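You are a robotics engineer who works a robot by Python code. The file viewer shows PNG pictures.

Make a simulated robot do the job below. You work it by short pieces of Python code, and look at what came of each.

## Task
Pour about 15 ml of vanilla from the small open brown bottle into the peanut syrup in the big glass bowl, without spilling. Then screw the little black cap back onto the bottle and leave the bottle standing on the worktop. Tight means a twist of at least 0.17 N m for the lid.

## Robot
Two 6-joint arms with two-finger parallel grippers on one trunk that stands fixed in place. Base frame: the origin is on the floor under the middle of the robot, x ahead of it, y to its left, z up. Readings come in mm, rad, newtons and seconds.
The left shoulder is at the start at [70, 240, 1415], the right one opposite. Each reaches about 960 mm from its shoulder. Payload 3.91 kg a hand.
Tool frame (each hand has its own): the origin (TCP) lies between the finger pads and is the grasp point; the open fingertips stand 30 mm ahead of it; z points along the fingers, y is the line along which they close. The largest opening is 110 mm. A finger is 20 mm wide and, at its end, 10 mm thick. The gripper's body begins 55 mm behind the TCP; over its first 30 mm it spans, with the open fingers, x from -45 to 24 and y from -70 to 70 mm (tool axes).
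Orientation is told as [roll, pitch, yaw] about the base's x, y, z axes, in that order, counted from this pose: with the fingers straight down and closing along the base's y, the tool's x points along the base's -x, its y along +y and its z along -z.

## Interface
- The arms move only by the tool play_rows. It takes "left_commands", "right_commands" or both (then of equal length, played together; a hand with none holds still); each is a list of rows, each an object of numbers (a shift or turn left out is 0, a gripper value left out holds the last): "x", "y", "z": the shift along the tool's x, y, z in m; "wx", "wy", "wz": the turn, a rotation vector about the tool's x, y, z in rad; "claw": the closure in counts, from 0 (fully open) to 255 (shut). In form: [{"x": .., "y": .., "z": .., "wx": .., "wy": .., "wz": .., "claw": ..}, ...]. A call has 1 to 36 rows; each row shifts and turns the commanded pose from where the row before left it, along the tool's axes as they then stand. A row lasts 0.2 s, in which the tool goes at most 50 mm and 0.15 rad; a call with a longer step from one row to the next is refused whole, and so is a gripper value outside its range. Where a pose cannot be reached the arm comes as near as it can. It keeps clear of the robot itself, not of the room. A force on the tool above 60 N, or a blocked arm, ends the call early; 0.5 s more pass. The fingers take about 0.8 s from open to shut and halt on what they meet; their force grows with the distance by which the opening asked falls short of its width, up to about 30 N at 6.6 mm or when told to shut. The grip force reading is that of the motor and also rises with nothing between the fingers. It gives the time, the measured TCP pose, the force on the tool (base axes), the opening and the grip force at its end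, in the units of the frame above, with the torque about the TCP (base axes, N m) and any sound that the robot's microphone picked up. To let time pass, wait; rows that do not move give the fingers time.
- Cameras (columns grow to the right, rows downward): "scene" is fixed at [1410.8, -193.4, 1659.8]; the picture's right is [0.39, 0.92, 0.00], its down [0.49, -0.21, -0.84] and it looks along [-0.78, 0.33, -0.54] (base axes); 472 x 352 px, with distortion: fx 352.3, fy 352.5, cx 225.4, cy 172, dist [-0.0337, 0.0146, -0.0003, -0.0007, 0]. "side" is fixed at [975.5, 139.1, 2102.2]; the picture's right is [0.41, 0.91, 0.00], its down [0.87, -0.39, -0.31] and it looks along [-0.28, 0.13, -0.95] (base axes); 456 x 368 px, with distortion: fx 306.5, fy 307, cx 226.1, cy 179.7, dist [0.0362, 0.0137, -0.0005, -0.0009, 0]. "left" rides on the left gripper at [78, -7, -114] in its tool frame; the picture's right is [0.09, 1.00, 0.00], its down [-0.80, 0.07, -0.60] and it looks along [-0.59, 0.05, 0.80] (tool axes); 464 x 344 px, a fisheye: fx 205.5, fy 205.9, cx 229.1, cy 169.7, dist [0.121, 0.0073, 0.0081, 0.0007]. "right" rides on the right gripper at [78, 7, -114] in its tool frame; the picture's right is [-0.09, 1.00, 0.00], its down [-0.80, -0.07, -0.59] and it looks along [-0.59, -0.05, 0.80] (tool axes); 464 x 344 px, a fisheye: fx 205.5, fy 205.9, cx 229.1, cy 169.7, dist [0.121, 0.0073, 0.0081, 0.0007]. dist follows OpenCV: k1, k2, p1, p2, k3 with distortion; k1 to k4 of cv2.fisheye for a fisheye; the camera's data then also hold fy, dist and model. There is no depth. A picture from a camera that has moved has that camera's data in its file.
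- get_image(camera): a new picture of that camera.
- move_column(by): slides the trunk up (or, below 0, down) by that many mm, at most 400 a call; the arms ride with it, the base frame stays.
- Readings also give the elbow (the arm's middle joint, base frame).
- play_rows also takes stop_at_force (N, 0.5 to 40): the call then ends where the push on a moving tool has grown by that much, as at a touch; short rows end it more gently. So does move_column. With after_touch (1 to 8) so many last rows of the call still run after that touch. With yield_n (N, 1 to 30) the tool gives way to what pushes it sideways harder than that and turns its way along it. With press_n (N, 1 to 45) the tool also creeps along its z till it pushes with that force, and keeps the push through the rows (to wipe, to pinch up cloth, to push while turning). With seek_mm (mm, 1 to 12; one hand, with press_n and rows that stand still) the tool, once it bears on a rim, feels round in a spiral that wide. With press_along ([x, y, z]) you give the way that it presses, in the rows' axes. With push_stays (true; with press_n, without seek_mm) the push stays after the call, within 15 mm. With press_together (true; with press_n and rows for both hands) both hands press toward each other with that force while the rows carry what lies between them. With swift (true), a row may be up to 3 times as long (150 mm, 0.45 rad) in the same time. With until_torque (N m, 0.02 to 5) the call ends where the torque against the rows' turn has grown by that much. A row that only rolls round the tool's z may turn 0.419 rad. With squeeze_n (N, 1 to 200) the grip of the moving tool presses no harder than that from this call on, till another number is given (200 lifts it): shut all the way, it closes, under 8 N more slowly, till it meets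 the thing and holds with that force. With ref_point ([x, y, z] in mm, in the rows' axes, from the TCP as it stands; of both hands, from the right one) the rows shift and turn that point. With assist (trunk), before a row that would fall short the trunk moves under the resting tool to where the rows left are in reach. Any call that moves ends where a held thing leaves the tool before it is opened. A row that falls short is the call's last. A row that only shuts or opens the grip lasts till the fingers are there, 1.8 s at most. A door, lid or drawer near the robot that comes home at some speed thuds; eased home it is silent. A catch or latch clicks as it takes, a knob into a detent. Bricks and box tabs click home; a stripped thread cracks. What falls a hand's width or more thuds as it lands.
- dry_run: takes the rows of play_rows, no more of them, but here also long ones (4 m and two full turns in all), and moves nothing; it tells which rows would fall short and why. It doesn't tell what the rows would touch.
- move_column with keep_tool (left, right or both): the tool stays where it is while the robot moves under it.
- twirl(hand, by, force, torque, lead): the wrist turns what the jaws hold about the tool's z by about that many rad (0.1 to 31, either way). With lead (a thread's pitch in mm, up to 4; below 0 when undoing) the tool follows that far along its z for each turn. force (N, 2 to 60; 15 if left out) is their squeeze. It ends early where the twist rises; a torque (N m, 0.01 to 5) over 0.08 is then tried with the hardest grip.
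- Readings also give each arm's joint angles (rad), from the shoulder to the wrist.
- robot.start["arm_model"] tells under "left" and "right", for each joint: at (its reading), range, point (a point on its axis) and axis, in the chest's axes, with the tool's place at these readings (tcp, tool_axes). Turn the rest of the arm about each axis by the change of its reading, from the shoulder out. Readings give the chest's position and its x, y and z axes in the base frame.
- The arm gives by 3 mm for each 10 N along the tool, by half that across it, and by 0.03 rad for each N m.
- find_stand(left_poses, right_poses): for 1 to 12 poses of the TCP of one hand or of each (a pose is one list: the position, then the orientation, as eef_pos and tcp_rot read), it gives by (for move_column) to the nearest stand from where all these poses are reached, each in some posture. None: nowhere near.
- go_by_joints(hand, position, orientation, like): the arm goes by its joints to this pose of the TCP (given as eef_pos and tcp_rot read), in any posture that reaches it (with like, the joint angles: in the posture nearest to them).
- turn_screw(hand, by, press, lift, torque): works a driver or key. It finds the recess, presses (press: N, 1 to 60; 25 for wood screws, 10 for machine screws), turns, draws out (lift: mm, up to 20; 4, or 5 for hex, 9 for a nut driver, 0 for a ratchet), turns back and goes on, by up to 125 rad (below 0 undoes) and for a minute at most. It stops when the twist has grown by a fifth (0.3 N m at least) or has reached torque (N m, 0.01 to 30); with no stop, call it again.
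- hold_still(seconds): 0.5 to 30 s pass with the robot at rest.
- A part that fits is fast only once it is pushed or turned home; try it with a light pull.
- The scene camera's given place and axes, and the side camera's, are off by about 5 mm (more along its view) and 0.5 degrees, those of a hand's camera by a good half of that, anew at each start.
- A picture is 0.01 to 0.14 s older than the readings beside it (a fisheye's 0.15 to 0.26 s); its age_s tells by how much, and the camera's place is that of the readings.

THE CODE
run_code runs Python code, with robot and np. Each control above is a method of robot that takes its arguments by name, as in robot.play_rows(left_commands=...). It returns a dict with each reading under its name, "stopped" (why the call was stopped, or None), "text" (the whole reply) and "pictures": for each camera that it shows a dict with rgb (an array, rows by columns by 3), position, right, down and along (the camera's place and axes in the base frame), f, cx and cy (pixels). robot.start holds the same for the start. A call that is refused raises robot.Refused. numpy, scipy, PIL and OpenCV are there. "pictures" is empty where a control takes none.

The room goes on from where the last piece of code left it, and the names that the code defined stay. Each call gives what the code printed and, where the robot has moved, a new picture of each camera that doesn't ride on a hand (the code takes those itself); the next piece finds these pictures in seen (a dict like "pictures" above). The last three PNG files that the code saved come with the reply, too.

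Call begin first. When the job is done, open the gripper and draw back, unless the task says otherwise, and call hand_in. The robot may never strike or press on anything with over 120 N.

Request:
begin()

```text
The code runs in /workdir/runs/start0.
clock: 0.0
left_eef_pos: [456.6, 508.1, 1435.5]
left_tcp_rot: [-0.002, 0.001, 0.0]
left_ft_force: [0.0, 0.3, -0.4]
left_ft_torque: [-0.04, -0.03, 0.0]
left_grip_width: 110.1
left_gripper_force: 0.1
left_joint angles: [-0.033, 2.276, 0.0, 1.796, 2.257, -1.391, 0.175]
left_elbow: [102.1, 550.6, 1681.3]
right_eef_pos: [725.3, -239.4, 1101.7]
right_tcp_rot: [-0.002, -0.002, -0.001]
right_ft_force: [0.0, 0.4, 0.4]
right_ft_torque: [0.01, -0.05, -0.02]
right_grip_width: 109.8
right_gripper_force: 0.2
right_joint angles: [0.84, 0.0, 0.0, 1.182, 0.0, -2.018, 0.0]
right_elbow: [391.8, -239.9, 1158.1]
trunk travel left (down, up): [-910.0, 30.0]
chest position: [3.4, 1.1, 1414.0]
chest axes: [[1.0, 0.0, -0.003], [0.0, 1.0, -0.0012], [0.003, 0.0012, 1.0]]
at 0 s; pictures: scene, side
```

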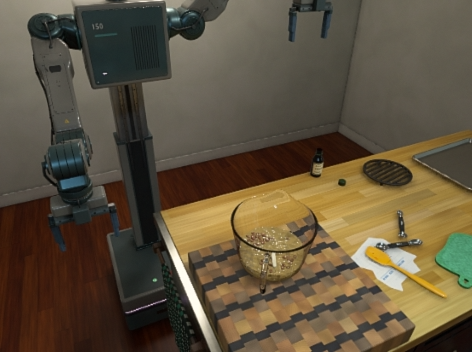

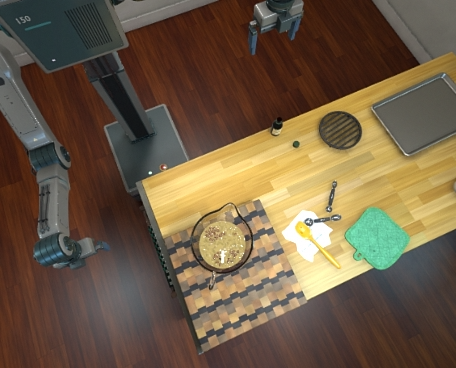

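```python
import cv2, json
from PIL import Image
print(robot.start.keys())
print(robot.start['arm_model'])
print({k:(v if k!='rgb' else v.shape) for k,v in robot.start['pictures']['scene'].items()})
def save(p,name,s=2,box=None):
    a=p['rgb'] if isinstance(p,dict) else p
    if box: a=a[box[1]:box[3],box[0]:box[2]]
    Image.fromarray(a).resize((a.shape[1]*s,a.shape[0]*s),Image.BICUBIC).save(name+'.png')
save(robot.start['pictures']['scene'],'a',3,(130,110,472,352))
save(robot.start['pictures']['side'],'b',3,(130,80,456,368))
r=robot.get_image(camera='left')
print(r['text'])
print({k:(v if k!='rgb' else v.shape) for k,v in r['pictures']['left'].items()})
save(r['pictures']['left'],'c')
```

```text
dict_keys(['stopped', 'text', 'clock', 'left_eef_pos', 'left_tcp_rot', 'left_ft_force', 'left_ft_torque', 'left_grip_width', 'left_gripper_force', 'left_joint angles', 'left_elbow', 'right_eef_pos', 'right_tcp_rot', 'right_ft_force', 'right_ft_torque', 'right_grip_width', 'right_gripper_force', 'right_joint angles', 'right_elbow', 'trunk travel left (down, up)', 'chest position', 'chest axes', 'pictures', 'arm_model'])
{'left': {'at': [-0.03299, 2.27521, 0.0, 1.79647, 2.25619, -1.39103, 0.17418], 'range': [[-1.15192, 2.96706], [-0.40143, 2.56563], [0.0, 0.0], [0.03491, 2.51327], [-2.86234, 2.86234], [-2.00713, 2.00713], [-3.00197, 3.00197]], 'point': [[65.7, 164.0, 1.1], [65.7, 238.2, 1.2], [68.1, 331.9, 80.9], [93.6, 550.3, 266.4], [210.2, 545.6, 258.8], [447.6, 503.9, 216.2], [447.9, 504.0, 161.2]], 'axis': [[0.0, -1.0, -0.0012], [0.9996, 0.0, -0.0299], [0.0, 0.0, 0.0], [-0.0228, 0.6485, -0.7609], [-0.9699, 0.1702, 0.1741], [-0.1733, -0.9849, -0.0022], [-0.0051, -0.0014, 1.0]], 'slides': [False, False, False, False, False, False, False], 'tcp': [448.6, 504.2, 26.2], 'tool_axes':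 [[-1.0, 0.0, -0.0051], [0.0, 1.0, 0.0014], [0.0051, 0.0014, -1.0]]}, 'right': {'at': [0.83881, 0.00052, 0.0, 1.18211, 0.00052, -2.0169, -0.00017], 'range': [[-1.15192, 2.96706], [-0.40143, 2.56563], [0.0, 0.0], [0.03491, 2.51327], [-2.86234, 2.86234], [-2.00713, 2.00713], [-3.00197, 3.00197]], 'point': [[65.7, -167.6, 0.7], [65.7, -241.8, 0.6], [157.4, -241.7, -81.3], [384.8, -241.7, -257.6], [497.1, -241.7, -225.1], [717.2, -241.9, -118.0], [717.6, -241.8, -173.0]], 'axis': [[0.0, -1.0, -0.0012], [-0.6661, 0.0009, -0.7458], [0.0, 0.0, 0.0], [-0.0004, -1.0, -0.0009], [0.8991, -0.0007, 0.4378], [-0.0002, -1.0, -0.0013], [0.0071, 0.0013, -1.0]], 'slides': [False, False, False, False, False, False, False], 'tcp': [718.6, -241.7, -308.0], 'tool_axes': [[-1.0, -0.0001, -0.0071], [-0.0001, 1.0, 0.0013], [0.0071, 0.0013, -1.0]]}}
{'position': array([1410.8, -193.4, 1659.8]), 'right': array([0.3948, 0.9188, 0.    ]), 'down': array([ 0.4932, -0.2119, -0.8437]), 'along': array([-0.7752,  0.3331, -0.5368]), 'f': 352.3, 'cx': 225.4, 'cy': 172.0, 'fy': 352.5, 'dist': array([-0.0337,  0.0146, -0.0003, -0.0007,  0.    ]), 'model': 'radial', 'age_s': 0.021, 'rgb': (352, 472, 3)}
taken
{'position': array([ 378.4,  502.2, 1549.7]), 'right': array([-8.740e-02,  9.962e-01, -7.000e-04]), 'down': array([0.8019, 0.0708, 0.5932]), 'along': array([ 0.591 ,  0.0512, -0.805 ]), 'f': 205.5, 'cx': 229.1, 'cy': 169.7, 'fy': 205.9, 'dist': array([0.121 , 0.0073, 0.0081, 0.0007]), 'model': 'fisheye', 'age_s': 0.229, 'rgb': (344, 464, 3)}
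at 0 s; pictures: a.png, b.png, c.png
```

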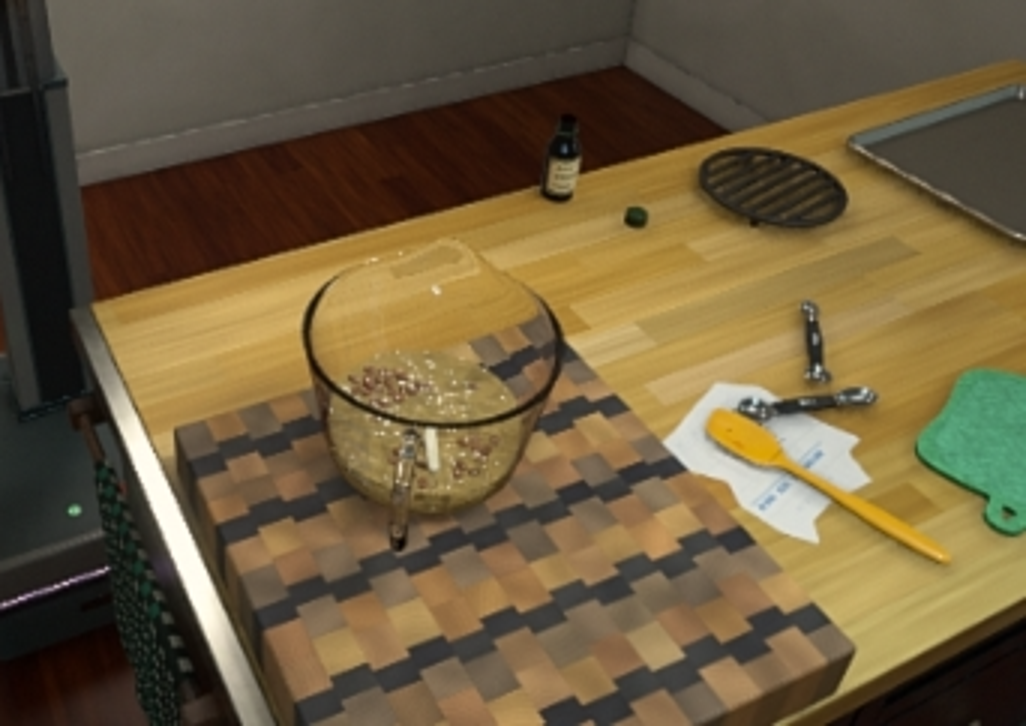

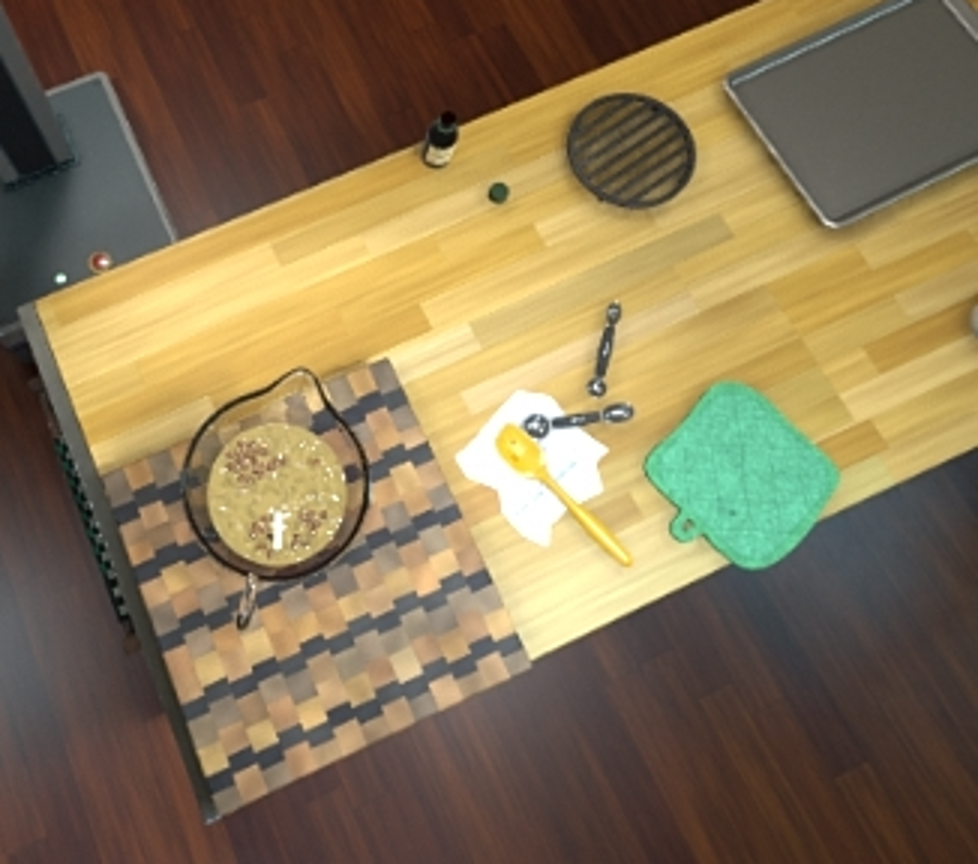

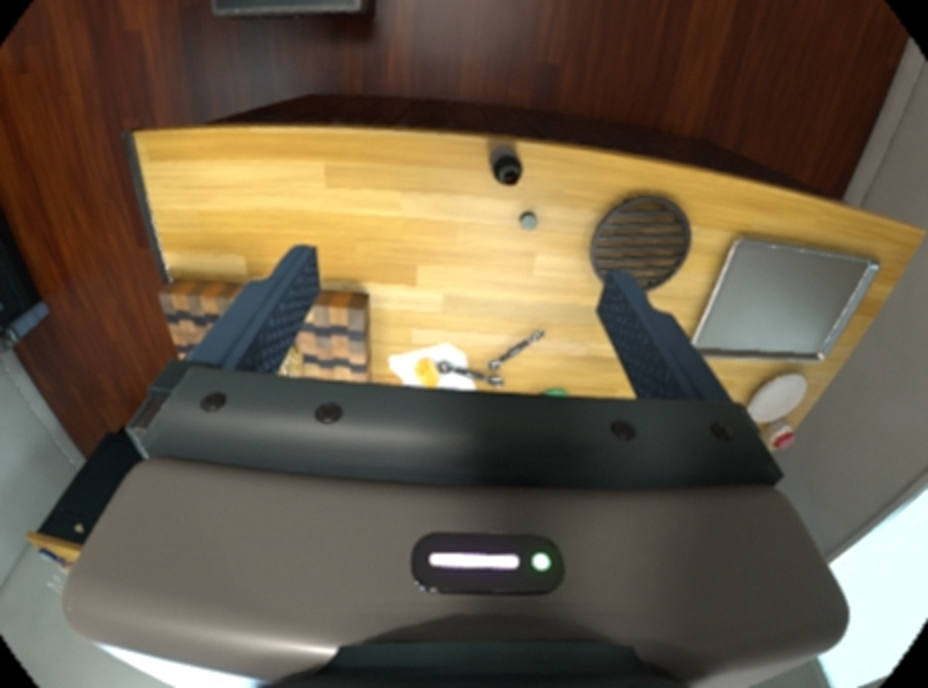

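```python
from scipy.spatial.transform import Rotation as Rot
from scipy.optimize import least_squares
np.set_printoptions(precision=3,suppress=True,linewidth=150)
def Kof(p): return np.array([[p['f'],0,p['cx']],[0,p['fy'],p['cy']],[0,0,1.]])
def Rof(p): return np.array([p['right'],p['down'],p['along']],float)
def ray(p,u,v):
    pt=np.array([[[u,v]]],float)
    if p['model']=='fisheye': n=cv2.fisheye.undistortPoints(pt,Kof(p),np.array(p['dist'],float))[0,0]
    else: n=cv2.undistortPoints(pt,Kof(p),np.array(p['dist'],float))[0,0]
    d=Rof(p).T@np.array([n[0],n[1],1]); return np.array(p['position'],float),d/np.linalg.norm(d)
def proj(p,X):
    X=np.atleast_2d(np.array(X,float)); c=(X-p['position'])@Rof(p).T
    if p['model']=='fisheye':
        rr=np.hypot(c[:,0],c[:,1]); th=np.arctan2(rr,c[:,2]); k=p['dist']
        td=th*(1+k[0]*th**2+k[1]*th**4+k[2]*th**6+k[3]*th**8)
        s=td/np.maximum(rr,1e-9)
        return np.stack([p['f']*c[:,0]*s+p['cx'],p['fy']*c[:,1]*s+p['cy']],1)
    return cv2.projectPoints(c,np.zeros(3),np.zeros(3),Kof(p),np.array(p['dist'],float))[0][:,0]
def tri(*obs):
    A=np.zeros((3,3));b=np.zeros(3);rs=[]
    for p,u,v in obs:
        o,d=ray(p,u,v);M=np.eye(3)-np.outer(d,d);A+=M;b+=M@o;rs.append((o,M))
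    X=np.linalg.solve(A,b); return X,[round(float(np.linalg.norm(M@(X-o))),1) for o,M in rs]
def onz(p,u,v,z):
    o,d=ray(p,u,v); return o+d*(z-o[2])/d[2]
S0=robot.start['pictures']['scene'];D0=robot.start['pictures']['side'];L0=r['pictures']['left']
def a_(u,v): return (S0,130+(u+.5)/3-.5,110+(v+.5)/3-.5)
def b_(u,v): return (D0,130+(u+.5)/3-.5,80+(v+.5)/3-.5)
def c_(u,v): return (L0,(u+.5)/2-.5,(v+.5)/2-.5)
print('cap',tri(a_(636,214),b_(499,191),c_(528,219)))
print('mouth',tri(a_(568,119),b_(449,117),c_(510,177)))
print('corner',tri(a_(92,305),b_(35,302),c_(135,132)))
print('board corner',tri(a_(175,428),b_(101,472),c_(161,291)))
print('board corner2',tri(a_(855,648),b_(531,661)))
print('spout',tri(a_(452,239),b_(302,369)))
print('spoon',tri(a_(808,307),b_(614,309),c_(539,334)))
for z in (1050,1080,1100,1120):
    print(z,[onz(*a_(*q),z)[:2] for q in [(305,330),(561,345),(430,425)]],[onz(*b_(*q),z)[:2] for q in [(184,482),(368,485),(275,579)]])
save(S0,'a',10,(295,135,365,200));save(D0,'b',10,(255,105,325,165))
```

```text
cap (array([594.026, 628.133, 929.714]), [6.0, 9.1, 4.8])
mouth (array([ 506.077,  575.006, 1030.727]), [6.4, 8.8, 4.2])
corner (array([477.747, -23.258, 909.116]), [8.3, 7.3, 2.9])
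board corner (array([745.071, -12.222, 965.446]), [5.1, 2.5, 2.8])
board corner2 (array([1150.291,  365.513,  970.375]), [2.4, 2.4])
spout (array([ 761.132,  248.301, 1113.672]), [2.0, 2.0])
spoon (array([811.632, 688.552, 926.873]), [4.1, 6.4, 3.5])
1050 [array([753.394, 106.285]), array([860.485, 303.238]), array([898.937, 150.236])] [array([813.027,  81.686]), array([901.005, 269.735]), array([950.397, 133.296])]
1080 [array([785.736,  91.542]), array([887.559, 278.805]), array([924.119, 133.33 ])] [array([817.66 ,  83.323]), array([903.129, 266.01 ]), array([951.113, 133.462])]
1100 [array([807.298,  81.713]), array([905.608, 262.517]), array([940.907, 122.06 ])] [array([820.748,  84.414]), array([904.545, 263.527]), array([951.59 , 133.572])]
1120 [array([828.859,  71.884]), array([923.657, 246.228]), array([957.694, 110.79 ])] [array([823.836,  85.505]), array([905.961, 261.044]), array([952.067, 133.682])]
at 0 s; pictures: a.png, b.png
```

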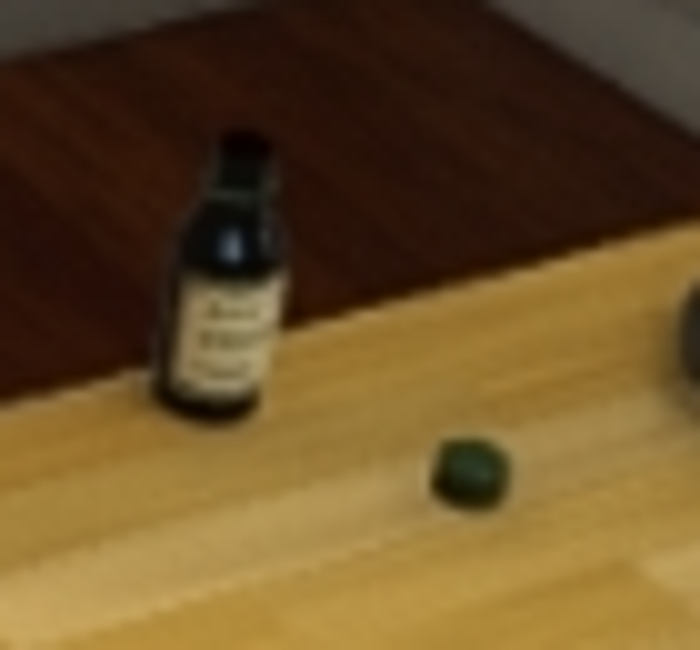

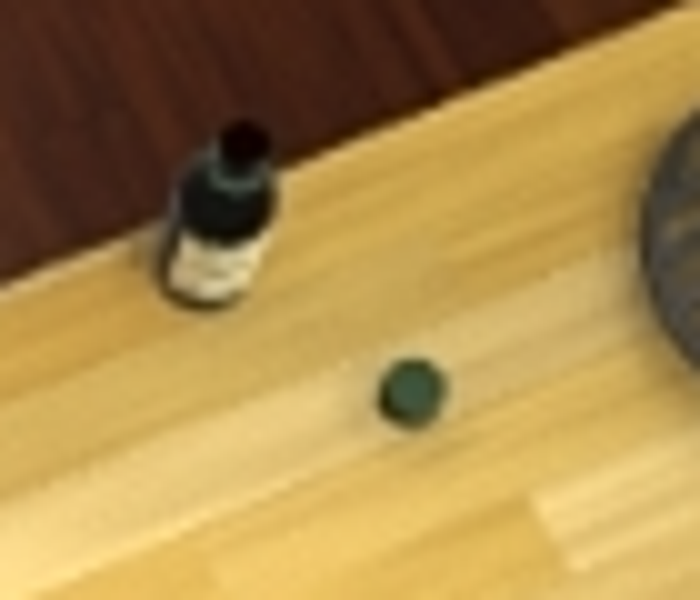

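```python
import time
for s in (2,2,2,5,5,10,10):
    r=robot.hold_still(seconds=s)
    print(s,r['clock'],r['left_ft_force'],r['left_ft_torque'],r['right_ft_force'],r['right_ft_torque'])
print(r['text'])
```

```text
2 2.0 [0.4, -1.1, 0.6] [-0.01, 0.0, -0.01] [-0.1, -0.3, 0.0] [-0.03, -0.03, -0.01]
2 4.0 [-0.7, 0.2, 0.2] [0.0, 0.04, -0.05] [0.2, -0.4, 0.4] [0.03, 0.03, -0.01]
2 6.0 [0.4, -0.1, 0.3] [-0.01, 0.01, -0.02] [0.3, -0.1, -0.1] [-0.01, 0.02, -0.01]
5 11.0 [-0.6, 0.3, 0.6] [-0.02, 0.0, -0.01] [0.1, 0.8, -0.1] [0.01, 0.0, 0.01]
5 16.0 [-0.2, -0.6, -0.2] [0.02, 0.03, 0.0] [0.6, -0.4, 0.2] [0.0, 0.0, 0.01]
10 26.0 [0.5, 0.8, 0.9] [-0.01, 0.04, 0.0] [1.0, -1.0, 0.2] [0.0, 0.01, -0.02]
10 36.0 [0.2, -0.2, -0.2] [0.01, 0.0, -0.01] [-0.1, 0.5, -0.9] [0.0, -0.01, -0.02]
clock: 36.0
left_eef_pos: [456.6, 508.1, 1435.9]
left_tcp_rot: [-0.002, 0.001, 0.0]
left_ft_force: [0.2, -0.2, -0.2]
left_mean force: [-0.01, 0.08, 0.04]
left_ft_torque: [0.01, 0.0, -0.01]
left_grip_width: 110.1
left_gripper_force: 0.0
left_joint angles: [-0.033, 2.276, 0.0, 1.796, 2.258, -1.393, 0.173]
left_elbow: [102.1, 550.6, 1681.3]
right_eef_pos: [724.7, -237.3, 1101.9]
right_tcp_rot: [-0.002, 0.0, -0.001]
right_ft_force: [-0.1, 0.5, -0.9]
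right_mean force: [0.06, -0.01, -0.04]
right_ft_torque: [0.0, -0.01, -0.02]
right_grip_width: 109.8
right_gripper_force: 0.1
right_joint angles: [0.84, 0.0, 0.0, 1.182, -0.002, -2.018, 0.0]
right_elbow: [391.8, -239.9, 1158.1]
trunk travel left (down, up): [-910.0, 30.0]
chest position: [3.4, 1.1, 1414.0]
chest axes: [[1.0, 0.0, -0.003], [0.0, 1.0, -0.0012], [0.003, 0.0012, 1.0]]
at 36 s; pictures: scene, side
```

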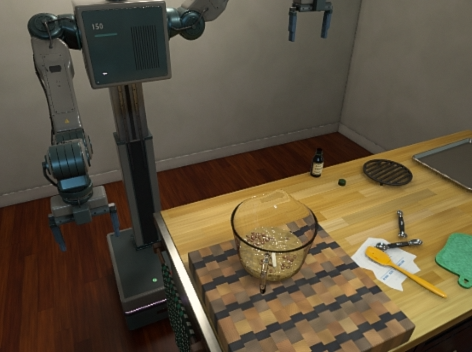

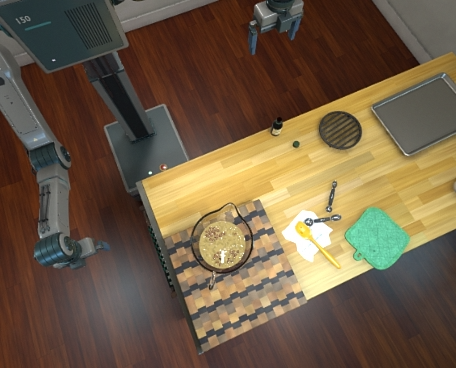

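```python
for s in (5,5,5,5,30,30,30,30,30,30):
    t=time.time();r=robot.hold_still(seconds=s)
    print(s,r['clock'],r['left_mean force'],r['right_mean force'],round(time.time()-t,1))
```

```text
5 41.0 [-0.1, -0.11, -0.01] [-0.02, 0.03, -0.03] 3.0
5 46.0 [-0.09, -0.03, -0.05] [-0.02, 0.05, 0.01] 3.0
5 51.0 [0.07, -0.06, 0.13] [0.02, 0.02, 0.02] 3.0
5 56.0 [-0.13, -0.05, -0.04] [0.02, -0.1, 0.06] 2.8
30 86.0 [-0.01, 0.0, -0.02] [-0.03, -0.03, 0.0] 17.3
30 116.0 [-0.01, -0.05, -0.01] [-0.08, -0.03, -0.04] 18.8
30 146.0 [-0.05, 0.02, 0.02] [0.02, -0.01, 0.02] 31.3
30 176.0 [0.03, 0.02, -0.02] [-0.01, 0.01, 0.02] 19.5
30 206.0 [-0.02, 0.01, 0.0] [0.01, -0.01, 0.0] 16.7
30 236.0 [0.02, -0.06, 0.03] [-0.01, 0.04, -0.05] 16.9
at 236 s; pictures: scene, side
```

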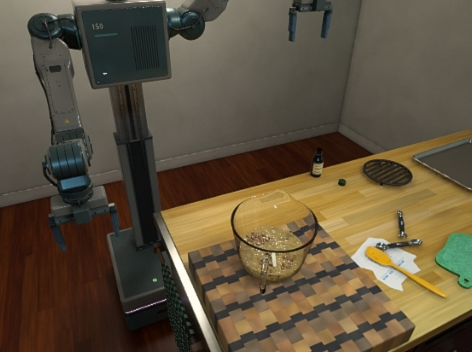

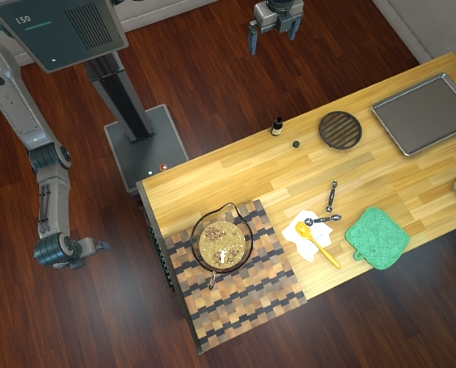

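```python
R0=np.diag([-1.,1,-1])
def rpy2R(a): return Rot.from_euler('xyz',a).as_matrix()@R0
def R2rpy(R): return Rot.from_matrix(R@R0).as_euler('xyz')
def rv(v): return Rot.from_rotvec(v).as_matrix()
AM=robot.start['arm_model']
last=r
def pose(h,r=None):
    r=r or last
    return np.array(r[h+'_eef_pos'],float),rpy2R(r[h+'_tcp_rot'])
def fk(h,q,chest=None,pts=False):
    m=AM[h];R=np.eye(3);t=np.zeros(3);P=[]
    for i in range(7):
        p=np.array(m['point'][i]);P.append(R@p+t)
        if i==2: continue
        a=np.array(m['axis'][i]);a=a/np.linalg.norm(a)
        Ri=rv(a*(q[i]-m['at'][i]));t=t+R@(p-Ri@p);R=R@Ri
    C=np.array(last['chest axes']).T;c=np.array(last['chest position'],float)
    if chest is not None: c[2]=chest
    X=C@(R@np.array(m['tcp'])+t)+c;RR=C@R@np.array(m['tool_axes']).T
    if pts: return X,RR,[C@p+c for p in P]
    return X,RR
idx=[0,1,3,4,5,6]
def ik(h,p,R,q0,chest=None):
    lo=np.array(AM[h]['range'])[idx,0];hi=np.array(AM[h]['range'])[idx,1]
    def f(x):
        q=np.zeros(7);q[idx]=x;X,RR=fk(h,q,chest)
        return np.r_[(X-p)/300,Rot.from_matrix(RR@R.T).as_rotvec()]
    s=least_squares(f,np.clip(np.array(q0)[idx],lo+1e-3,hi-1e-3),bounds=(lo,hi),max_nfev=60)
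    q=np.zeros(7);q[idx]=s.x
    return q,np.linalg.norm(s.fun),min((s.x-lo).min(),(hi-s.x).min())
def ikall(h,p,R,chest=None,n=20):
    rg=np.array(AM[h]['range']);out=[];rng=np.random.default_rng(0)
    for k in range(n):
        q,e,m=ik(h,p,R,rng.uniform(rg[:,0],rg[:,1]),chest)
        if e<2e-3 and not any(np.abs(q-o[0]).max()<.05 for o in out): out.append((q,m))
    return out
def side(az,dn,up=1):
    az,dn=np.radians([az,dn]);z=np.array([np.cos(az)*np.cos(dn),np.sin(az)*np.cos(dn),-np.sin(dn)])
    x=up*(np.array([0,0,1.])-z*z[2]);x/=np.linalg.norm(x)
    return np.stack([x,np.cross(z,x),z],1)
for h in('left','right'): print(fk(h,last[h+'_joint angles']),pose(h))
for az in (0,30,60):
  for dn in (0,20):
    for q,m in ikall('left',np.array([506,575,965.]),side(az,dn)): print(az,dn,q,round(m,2),fk('left',q,pts=True)[2][3])
```

```text
(array([ 451.749,  505.164, 1438.562]), array([[-1.   ,  0.001,  0.   ],
       [ 0.001,  1.   , -0.   ],
       [-0.   , -0.   , -1.   ]])) (array([ 456.6,  508.1, 1435.9]), array([[-1.   , -0.   , -0.001],
       [ 0.   ,  1.   , -0.002],
       [ 0.001, -0.002, -1.   ]]))
(array([ 721.23 , -241.041, 1104.873]), array([[-1.   ,  0.001,  0.004],
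       [ 0.001,  1.   , -0.002],
       [-0.004, -0.002, -1.   ]])) (array([ 724.7, -237.3, 1101.9]), array([[-1.   ,  0.001, -0.   ],
       [ 0.001,  1.   , -0.002],
       [ 0.   , -0.002, -1.   ]]))
0 0 [-0.31   0.76   0.     1.411 -2.625 -0.439  0.261] 0.24 [  -2.386  521.879 1125.657]
0 0 [-0.31   0.76   0.     1.411  0.516  0.439 -2.88 ] 0.12 [  -2.373  521.867 1125.642]
0 20 [-0.37   0.903  0.     1.577 -1.958 -0.018 -0.281] 0.78 [  -4.219  561.144 1170.673]
0 20 [-0.37   0.902  0.     1.577  1.177  0.018  2.867] 0.14 [  -4.229  561.115 1170.638]
30 0 [-0.262  0.585  0.     1.554  1.708  0.577  2.094] 0.89 [  -0.188  465.608 1079.305]
30 0 [-0.262  0.585  0.     1.554 -1.434 -0.578 -1.047] 0.89 [  -0.196  465.662 1079.344]
30 20 [-0.286  0.705  0.     1.709  2.608  0.616  1.384] 0.25 [   0.26   505.109 1109.555]
30 20 [-0.286  0.705  0.     1.709 -0.534 -0.616 -1.757] 0.8 [   0.257  505.162 1109.602]
60 0 [-0.083  0.387  0.     1.506  1.874  1.029  1.738] 0.79 [  57.635  394.124 1034.696]
60 0 [-0.083  0.387  0.     1.506 -1.268 -1.029 -1.404] 0.79 [  57.61   394.177 1034.718]
60 20 [-0.089  0.475  0.     1.665 -0.711 -1.119 -1.742] 0.85 [  56.761  426.776 1049.726]
60 20 [-0.089  0.475  0.     1.665  2.431  1.119  1.399] 0.43 [  56.785  426.718 1049.696]
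at 236 s; pictures: none, as the robot has not moved
```

```python
def mkrows(p0,R0_,way,step=25,astep=0.1):
    rows=[];p,R=p0,R0_
    for p1,R1 in way:
        p1=np.array(p1,float);w=Rot.from_matrix(R.T@R1).as_rotvec()
        n=int(max(1,np.ceil(np.linalg.norm(p1-p)/step),np.ceil(np.linalg.norm(w)/astep)))
        d=(p1-p)/n
        for k in range(n):
            s=R.T@d/1000;rows.append(dict(x=float(s[0]),y=float(s[1]),z=float(s[2]),wx=float(w[0]/n),wy=float(w[1]/n),wz=float(w[2]/n)))
            R=R@rv(w/n)
        p=p1
    return rows
def brief(h,r=None):
    r=r or last
    print(h,'t',r['clock'],'pos',r[h+'_eef_pos'],'rot',r[h+'_tcp_rot'],'F',r[h+'_ft_force'],r.get(h+'_mean force',''),'T',r[h+'_ft_torque'],'w',r[h+'_grip_width'],'gf',r[h+'_gripper_force'],'q',r[h+'_joint angles'],'stopped',r['stopped'])
    ex=[l for l in r['text'].split('\n') if not l.startswith(('clock','left_','right_','trunk travel','chest'))]
    if ex: print('  >>',ex)
def play(h,rows,quiet=False,**kw):
    global last
    for i in range(0,len(rows),36):
        last=robot.play_rows(**{h+'_commands':rows[i:i+36]},**kw)
        if last['stopped']: break
    if not quiet or last['stopped']: brief(h)
    return last
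def goto(h,p,R=None,step=25,astep=0.1,dry=False,**kw):
    p0,Rr=pose(h)
    rows=mkrows(p0,Rr,[(p,Rr if R is None else R)],step,astep)
    if dry: return robot.dry_run(**{h+'_commands':rows})['text']
    return play(h,rows,**kw)
def snap(c):
    p=robot.get_image(camera=c)['pictures'][c]
    if c in('left','right'): p['tcp']=pose(c)
    return p
def still(s=0.5):
    global last
    last=robot.hold_still(seconds=s);return last
print(goto('left',[600,590,1150],R0,dry=True))
```

```text
every row is in reach
at 236 s; pictures: scene, side
```

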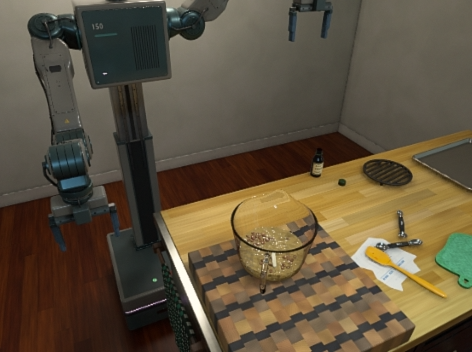

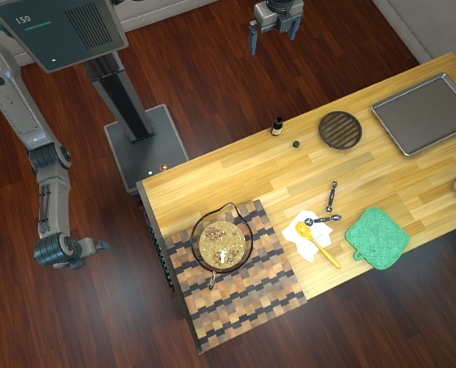

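```python
goto('left',[585,585,1130],R0);still(.5);V1=snap('left');save(V1,'a')
goto('left',[490,580,1110],R0);still(.5);V2=snap('left');save(V2,'b')
goto('left',[500,680,1110],R0);still(.5);V3=snap('left');save(V3,'c')
```

```text
left t 240.3 pos [584.4, 583.5, 1131.2] rot [-0.002, 0.001, 0.0] F [-0.1, -0.3, -0.5]  T [-0.04, 0.04, 0.01] w 110.1 gf 0.1 q [-0.953, 2.386, 0.0, 1.375, 2.536, -0.77, -0.194] stopped None
  >> ["left joints allow a turn about the tool's z of: [2.793, -3.142]"]
left t 242.1 pos [490.1, 580.9, 1111.3] rot [0.005, -0.003, 0.001] F [0.0, 0.5, 0.0]  T [-0.03, -0.04, -0.01] w 110.1 gf 0.0 q [-0.749, 2.108, 0.0, 1.672, 2.011, -0.768, 0.133] stopped None
  >> ["left joints allow a turn about the tool's z of: [3.142, -2.793]"]
left t 244.0 pos [500.0, 679.9, 1110.6] rot [-0.004, -0.001, 0.0] F [0.2, 0.7, -0.2]  T [0.0, 0.01, 0.0] w 110.1 gf 0.1 q [-0.829, 2.07, 0.0, 1.379, 2.231, -0.845, -0.229] stopped None
  >> ["left joints allow a turn about the tool's z of: [2.618, -3.142]"]
at 245 s; pictures: scene, side, a.png, b.png, c.png
```

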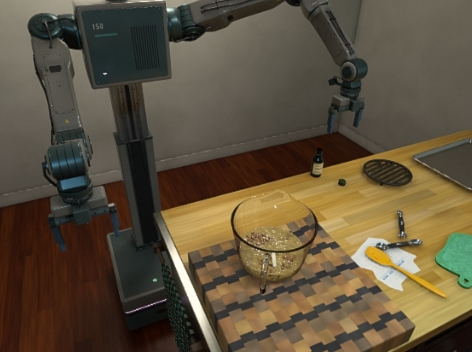

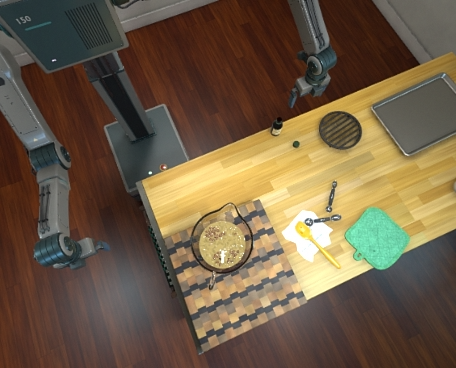

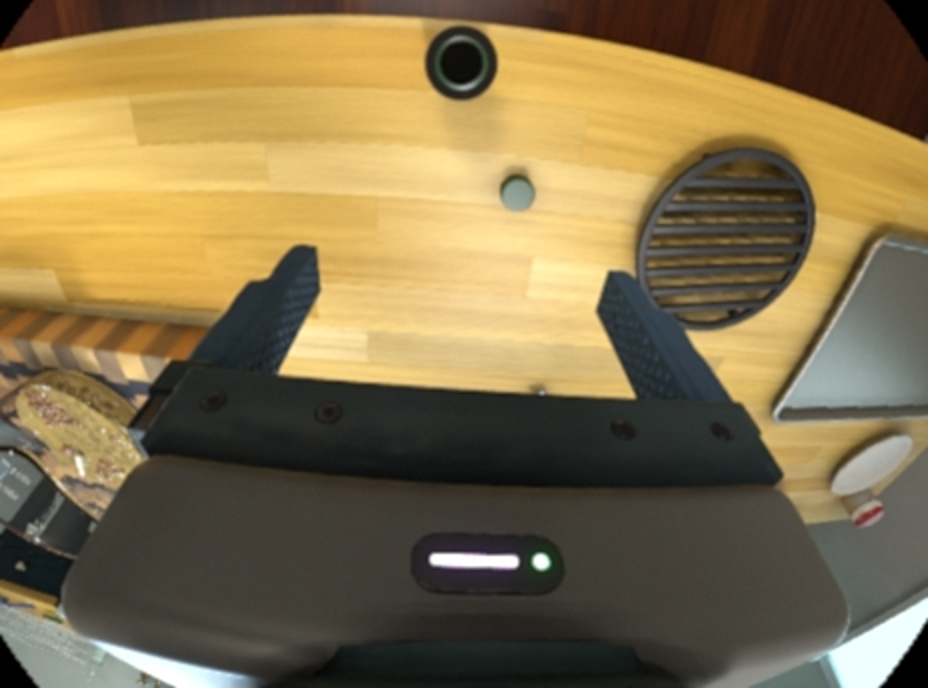

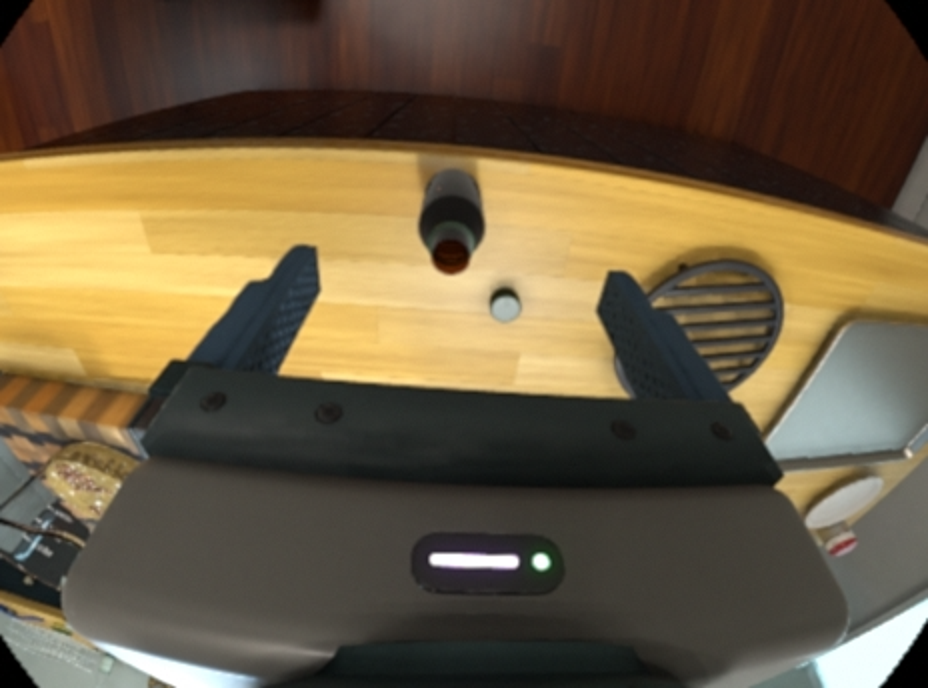

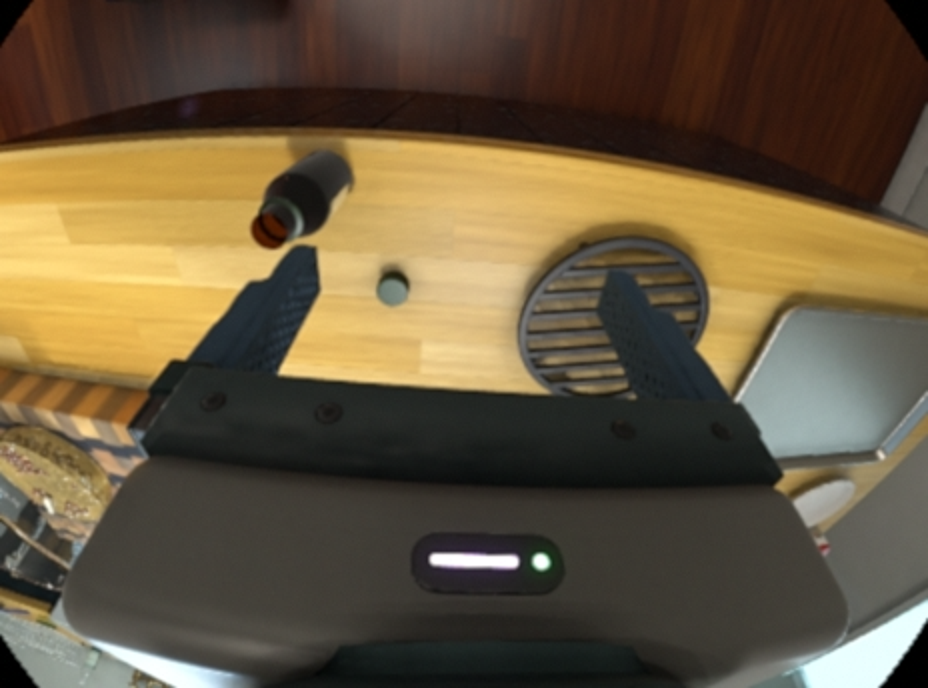

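```python
def h2(p,u,v,s=2,o=(0,0)): return (p,o[0]+(u+.5)/s-.5,o[1]+(v+.5)/s-.5)
print('cap',tri(h2(V1,517.5,194),h2(V2,506,308),h2(V3,393,291.5)))
print('mouth',tri(h2(V1,461,62),h2(V2,451,256),h2(V3,270,230)))
Rz=lambda a: rv([0,0,np.radians(a)])
print(goto('left',[540,600,1110],Rz(90)@R0,dry=True))
goto('left',[540,600,1110],Rz(90)@R0);still(.5);V4=snap('left');save(V4,'a')
goto('left',[540,600,1110],Rz(0)@R0)
print(goto('left',[540,600,1110],Rz(-90)@R0,dry=True))
goto('left',[540,600,1110],Rz(-90)@R0);still(.5);V5=snap('left');save(V5,'b')
```

```text
cap (array([597.227, 631.274, 922.147]), [0.8, 0.2, 0.6])
mouth (array([ 505.455,  577.493, 1022.018]), [0.8, 0.2, 0.7])
every row is in reach
left t 248.3 pos [539.4, 599.8, 1108.9] rot [0.006, -0.006, 1.568] F [0.3, -0.4, 0.1]  T [-0.02, 0.0, 0.02] w 110.1 gf 0.0 q [-0.906, 2.267, 0.0, 1.473, 2.342, -0.733, 1.468] stopped None
  >> ["left joints allow a turn about the tool's z of: [4.363, -1.571]"]
left t 252.7 pos [539.0, 599.7, 1110.9] rot [-0.007, 0.001, 0.005] F [0.5, 0.7, 0.0]  T [0.02, 0.01, -0.01] w 110.1 gf 0.1 q [-0.901, 2.26, 0.0, 1.47, 2.358, -0.735, -0.117] stopped None
  >> ["left joints allow a turn about the tool's z of: [2.793, -3.142]"]
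every row is in reach
left t 256.4 pos [541.8, 599.3, 1109.4] rot [0.002, 0.002, -1.569] F [0.4, 0.0, -0.3]  T [0.02, 0.0, 0.0] w 110.1 gf 0.0 q [-0.906, 2.264, 0.0, 1.471, 2.347, -0.726, -1.681] stopped None
  >> ["left joints allow a turn about the tool's z of: [1.222, -4.712]"]
at 257 s; pictures: scene, side, a.png, b.png
```

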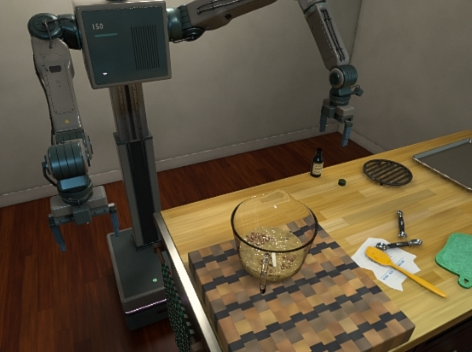

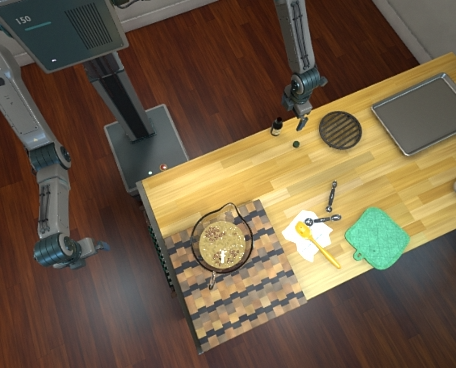

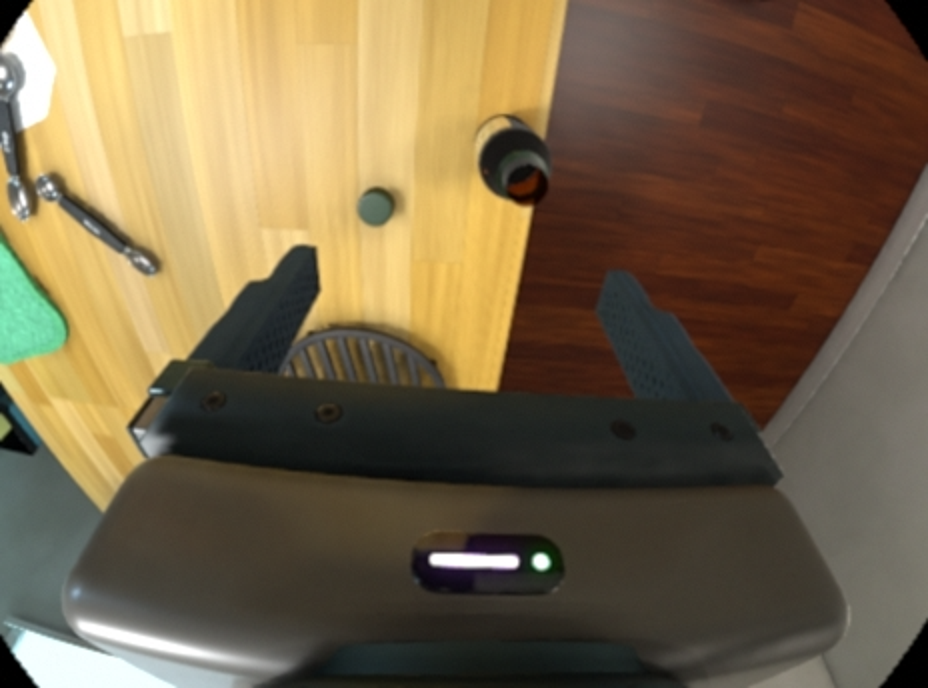

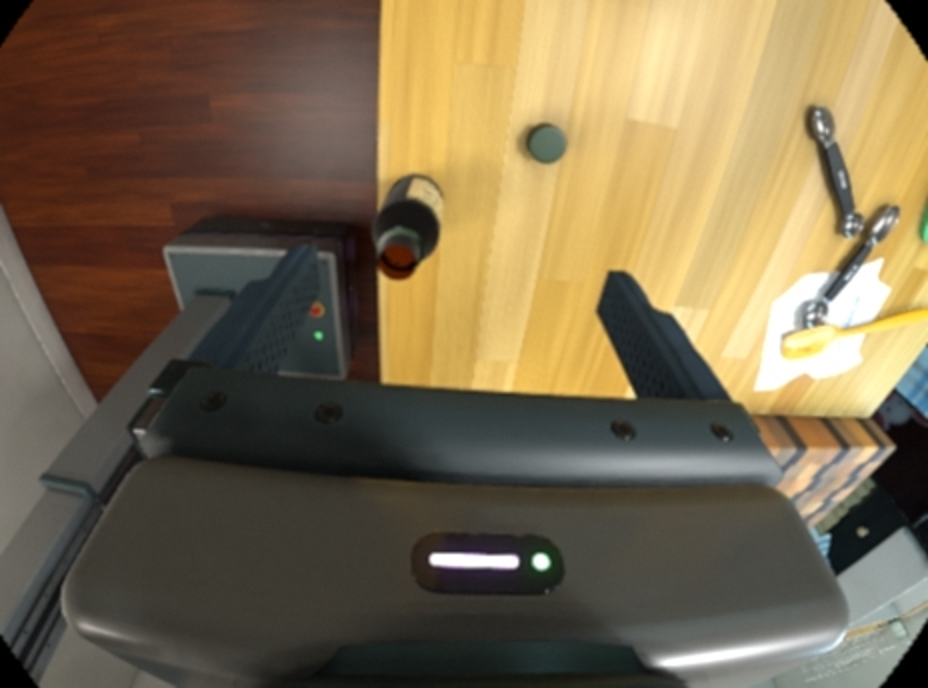

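```python
CAL={'left':np.zeros(6),'right':np.zeros(6)}
def cal(p,c):
    q=dict(p);Rt=p['tcp'][1];q['position']=np.array(p['position'])+Rt@c[:3]
    M=Rt@rv(c[3:])@Rt.T
    for k in('right','down','along'): q[k]=M@np.array(p[k])
    return q
OB={'cap':[h2(V1,517.5,194),h2(V2,506,308),h2(V3,393,291.5),h2(V4,375,208.5),h2(V5,547,145)],
    'mouth':[h2(V1,461,62),h2(V2,451,256),h2(V3,270,230),h2(V4,526.5,185.5),h2(V5,398,260)]}
def bundle(OB,sp=3,sr=0.006):
    ks=list(OB);X0=[tri(*OB[k])[0] for k in ks]
    def f(x):
        e=[x[:3]/sp,x[3:6]/sr]
        for i,k in enumerate(ks):
            for p,u,v in OB[k]: e.append((proj(cal(p,x[:6]),x[6+3*i:9+3*i])[0]-[u,v])/0.5)
        return np.concatenate(e)
    s=least_squares(f,np.r_[np.zeros(6),np.concatenate(X0)],x_scale=np.r_[1,1,1,.003,.003,.003,np.ones(3*len(ks))])
    sd=np.sqrt(np.diag(np.linalg.inv(s.jac.T@s.jac)))
    print('cal',s.x[:6],sd[:6],'rms px',np.sqrt(np.mean(s.fun[6:]**2))*.5)
    for i,k in enumerate(ks): print(k,X0[i],s.x[6+3*i:9+3*i],sd[6+3*i:9+3*i])
    return s.x
x=bundle(OB);CAL['left']=x[:6]
B=x[9:12]
for az in (20,30,40):
    print(az,ikall('left',np.array([400,500,1100.]),side(az,10)))
```

```text
cal [-2.755 -0.033  0.224  0.002 -0.001  0.006] [1.164 0.944 2.994 0.003 0.005 0.003] rms px 0.2949658614193504
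cap [600.818 631.071 915.587] [600.044 629.181 923.031] [0.61  0.493 3.748]
mouth [ 507.337  576.363 1016.901] [ 508.519  576.497 1021.53 ] [0.327 0.322 3.112]
20 [(array([-0.896,  1.298,  0.   ,  2.237,  2.263,  1.09 ,  2.085]), np.float64(0.25597557739591537)), (array([-0.896,  1.299,  0.   ,  2.238, -0.879, -1.09 , -1.056]), np.float64(0.25569175859464643))]
30 [(array([-0.708,  1.013,  0.   ,  2.263,  2.367,  1.09 ,  1.76 ]), np.float64(0.25059477433027366)), (array([-0.708,  1.013,  0.   ,  2.263, -0.774, -1.091, -1.381]), np.float64(0.2506044885140444))]
40 [(array([-0.571,  0.802,  0.   ,  2.269, -0.749, -1.178, -1.601]), np.float64(0.24438310203309044)), (array([-0.571,  0.802,  0.   ,  2.269,  2.393,  1.178,  1.54 ]), np.float64(0.24437542893494468))]
at 257 s; pictures: none, as the robot has not moved
```

```python
BC=np.array([862,173,1100.])
def tiltR(tau,th):
    t=np.radians(tau);return rv(np.radians(th)*np.array([-np.sin(t),np.cos(t),0]))
for dn in (0,15):
 for azp,tau in [(0,0),(-15,-15),(-30,-30),(0,-45),(-20,-65),(0,-90),(20,-25),(20,-70),(-20,25)]:
  for q0 in ([-0.262,0.585,0,1.554,1.708,0.577,2.094],[-0.262,0.585,0,1.554,-1.434,-0.578,-1.047]):
    q=np.array(q0);Rg=side(30,dn);ms=[];dq=[];es=[]
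    path=[(np.array([508,576,960+20*k]),Rg) for k in range(11)]
    Rp=side(azp,dn);d=np.array([np.cos(np.radians(tau)),np.sin(np.radians(tau)),0])
    P0=BC-30*d+[0,0,80]
    for s in np.linspace(0,1,12): path.append((path[10][0]*(1-s)+P0*s,side(30*(1-s)+azp*s,dn)))
    for th in range(0,116,5): path.append((P0-[0,0,40*min(th,90)/90],tiltR(tau,th)@Rp))
    for i,(p,R) in enumerate(path):
        q1,e,m=ik('left',p,R,q);ms.append(m);es.append(e)
        if i: dq.append(np.abs(q1-q).max())
        q=q1
    print(dn,azp,tau,q0[4],'err',round(max(es),3),'margin',round(min(ms),2),np.argmin(ms),'dq',round(max(dq),2),np.argmax(dq),q)
```

```text
0 0 0 1.708 err 0.366 margin 0.0 20 dq 0.27 11 [ 1.286 -0.142  0.     0.348  2.862  1.953  0.022]
0 0 0 -1.434 err 0.233 margin 0.0 21 dq 0.46 40 [ 1.408 -0.085  0.     0.109  0.028 -1.832 -3.002]
0 -15 -15 1.708 err 0.299 margin 0.0 16 dq 0.24 14 [ 1.331 -0.133  0.     0.253  2.862  1.9   -0.218]
0 -15 -15 -1.434 err 0.371 margin 0.0 39 dq 0.64 38 [ 1.44  -0.132  0.     0.035 -0.067 -1.789 -3.002]
0 -30 -30 1.708 err 0.543 margin 0.0 15 dq 0.27 14 [ 1.373 -0.127  0.     0.167  2.862  1.828 -0.453]
0 -30 -30 -1.434 err 0.58 margin 0.0 37 dq 0.89 36 [ 1.428 -0.179  0.     0.035 -0.175 -1.762 -3.002]
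0 0 -45 1.708 err 0.049 margin 0.0 19 dq 0.27 11 [ 1.108 -0.251  0.     0.528  2.168  1.491 -0.751]
0 0 -45 -1.434 err 0.564 margin 0.0 45 dq 0.6 35 [ 1.213 -0.292  0.     0.035 -1.276 -1.301 -3.002]
0 -20 -65 1.708 err 0.375 margin 0.0 16 dq 0.26 14 [ 0.932 -0.229  0.     0.882  2.279  1.317 -1.168]
0 -20 -65 -1.434 err 0.657 margin 0.0 33 dq 0.74 32 [ 1.14  -0.233  0.     0.035 -1.606 -0.935 -3.002]
0 0 -90 1.708 err 0.034 margin 0.0 19 dq 0.27 11 [ 0.596 -0.073  0.     1.175  2.862  0.202 -1.794]
0 0 -90 -1.434 err 0.123 margin 0.0 22 dq 0.93 43 [ 0.599 -0.036  0.     1.154 -2.862  0.164 -2.312]
0 20 -25 1.708 err 0.081 margin 0.07 46 dq 0.3 11 [ 1.324 -0.254  0.     0.104  2.23   1.606 -0.339]
0 20 -25 -1.434 err 0.42 margin 0.0 44 dq 0.37 37 [ 1.293 -0.295  0.     0.035 -1.002 -1.567 -3.002]
0 20 -70 1.708 err 0.0 margin 0.21 22 dq 0.3 11 [ 0.609 -0.181  0.     1.14   1.802  0.461 -0.858]
0 20 -70 -1.434 err 0.242 margin 0.0 34 dq 0.3 11 [ 0.685 -0.137  0.     0.834 -2.224 -0.447 -3.002]
0 -20 25 1.708 err 0.992 margin 0.0 16 dq 0.26 14 [ 0.819 -0.314  0.     1.25   2.862  1.728  0.886]
0 -20 25 -1.434 err 0.331 margin 0.0 18 dq 0.27 15 [ 1.325  0.085  0.     0.104  0.896 -1.508 -2.698]
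15 0 0 1.708 err 0.473 margin 0.0 12 dq 0.44 11 [ 1.36  -0.129  0.     0.154  2.862  2.007 -0.025]
15 0 0 -1.434 err 0.365 margin 0.0 38 dq 0.48 11 [ 1.399 -0.077  0.     0.099  0.06  -2.007 -3.002]
15 -15 -15 1.708 err 0.382 margin 0.0 12 dq 0.4 11 [ 1.374 -0.127  0.     0.133  2.862  2.007 -0.243]
15 -15 -15 -1.434 err 0.464 margin 0.0 36 dq 0.66 35 [ 1.411 -0.125  0.     0.071 -0.039 -2.    -3.002]
15 -30 -30 1.708 err 0.544 margin 0.0 12 dq 0.36 11 [ 1.391 -0.133  0.     0.104  2.827  1.963 -0.466]
15 -30 -30 -1.434 err 0.636 margin 0.0 35 dq 0.92 33 [ 1.417 -0.176  0.     0.035 -0.159 -1.955 -3.002]
15 0 -45 1.708 err 0.092 margin 0.0 12 dq 0.44 11 [ 1.289 -0.264  0.     0.104  2.048  1.56  -0.517]
15 0 -45 -1.434 err 0.571 margin 0.0 41 dq 0.57 33 [ 1.215 -0.301  0.     0.035 -1.263 -1.505 -3.002]
15 -20 -65 1.708 err 0.397 margin 0.0 12 dq 0.39 11 [ 1.042 -0.26   0.     0.588  2.004  1.382 -0.93 ]
15 -20 -65 -1.434 err 0.639 margin 0.0 31 dq 0.71 30 [ 1.137 -0.262  0.     0.035 -1.595 -1.181 -3.002]
15 0 -90 1.708 err 0.096 margin 0.0 12 dq 0.45 11 [ 0.613 -0.138  0.     1.084  1.503  0.302 -0.505]
15 0 -90 -1.434 err 0.161 margin 0.0 20 dq 0.48 11 [ 0.645 -0.116  0.     0.948 -2.241 -0.321 -3.002]
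15 20 -25 1.708 err 0.215 margin 0.0 12 dq 0.48 11 [ 1.307 -0.261  0.     0.104  2.144  1.779 -0.337]
15 20 -25 -1.434 err 0.469 margin 0.0 40 dq 0.51 11 [ 1.294 -0.292  0.     0.035 -0.981 -1.758 -3.002]
15 20 -70 1.708 err 0.041 margin 0.0 12 dq 0.49 11 [ 0.684 -0.227  0.     0.939  1.3    0.72  -0.394]
15 20 -70 -1.434 err 0.192 margin 0.0 33 dq 0.51 11 [ 0.947 -0.206  0.     0.332 -2.173 -0.955 -3.002]
15 -20 25 1.708 err 1.19 margin 0.0 12 dq 0.4 11 [ 0.843 -0.316  0.     1.231  2.862  1.936  0.7  ]
15 -20 25 -1.434 err 0.373 margin 0.0 18 dq 0.45 11 [ 1.306  0.099  0.     0.104  1.004 -1.677 -2.715]
at 257 s; pictures: none, as the robot has not moved
```

```python
for ch in (1414,1314,1234):
 for azp,psi in [(10,-45),(25,-45),(40,-45),(55,-45),(25,-30),(40,-30),(55,-30),(-20,45),(-35,45),(-50,45),(-35,30),(-50,30)]:
    tau=azp+psi;Rp=side(azp,0);d=np.array([np.cos(np.radians(tau)),np.sin(np.radians(tau)),0])
    P0=BC-40*d+[0,0,75]
    for q,m0 in ikall('left',P0,Rp,ch,n=8):
        qs=q.copy();ms=[];es=[];dq=[];el=[]
        for th in range(0,116,5):
            q1,e,m=ik('left',P0-[0,0,40*min(th,90)/90],tiltR(tau,th)@Rp,q,ch);ms.append(m);es.append(e);dq.append(np.abs(q1-q).max());q=q1
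        if max(es)<.003: print(ch,azp,tau,'margin',round(min(ms),2),'dq',round(max(dq),2),qs,q,fk('left',qs,ch,True)[2][3])
```

```text
1414 10 -35 margin 0.15 dq 0.21 [ 0.54  -0.154  0.     1.359  2.423  0.388  0.544] [ 1.231 -0.248  0.     0.263  2.184  1.55  -0.513] [ 295.39   177.609 1077.258]
1414 -20 25 margin 0.2 dq 0.23 [ 0.549 -0.038  0.     1.358 -2.354  0.473 -0.764] [ 1.251  0.081  0.     0.242 -2.242  1.553  0.496] [ 300.726  224.809 1075.385]
1314 10 -35 margin 0.14 dq 0.12 [ 0.637 -0.169  0.     1.491  2.631  0.586  0.295] [ 1.241 -0.258  0.     0.521  2.17   1.711 -0.727] [ 326.245  171.211 1001.388]
1314 -20 25 margin 0.14 dq 0.12 [ 0.646 -0.042  0.     1.49  -2.59   0.652 -0.491] [ 1.254  0.084  0.     0.513 -2.226  1.725  0.711] [332.388 223.206 999.309]
1234 10 -35 margin 0.14 dq 0.11 [ 0.747 -0.177  0.     1.546  2.699  0.74   0.201] [ 1.339 -0.26   0.     0.544  2.174  1.79  -0.818] [358.894 168.127 951.977]
1234 -20 25 margin 0.1 dq 0.11 [ 0.756 -0.044  0.     1.545 -2.687  0.794 -0.364] [ 1.349  0.084  0.     0.537 -2.215  1.801  0.804] [365.444 222.431 950.083]
at 257 s; pictures: none, as the robot has not moved
```

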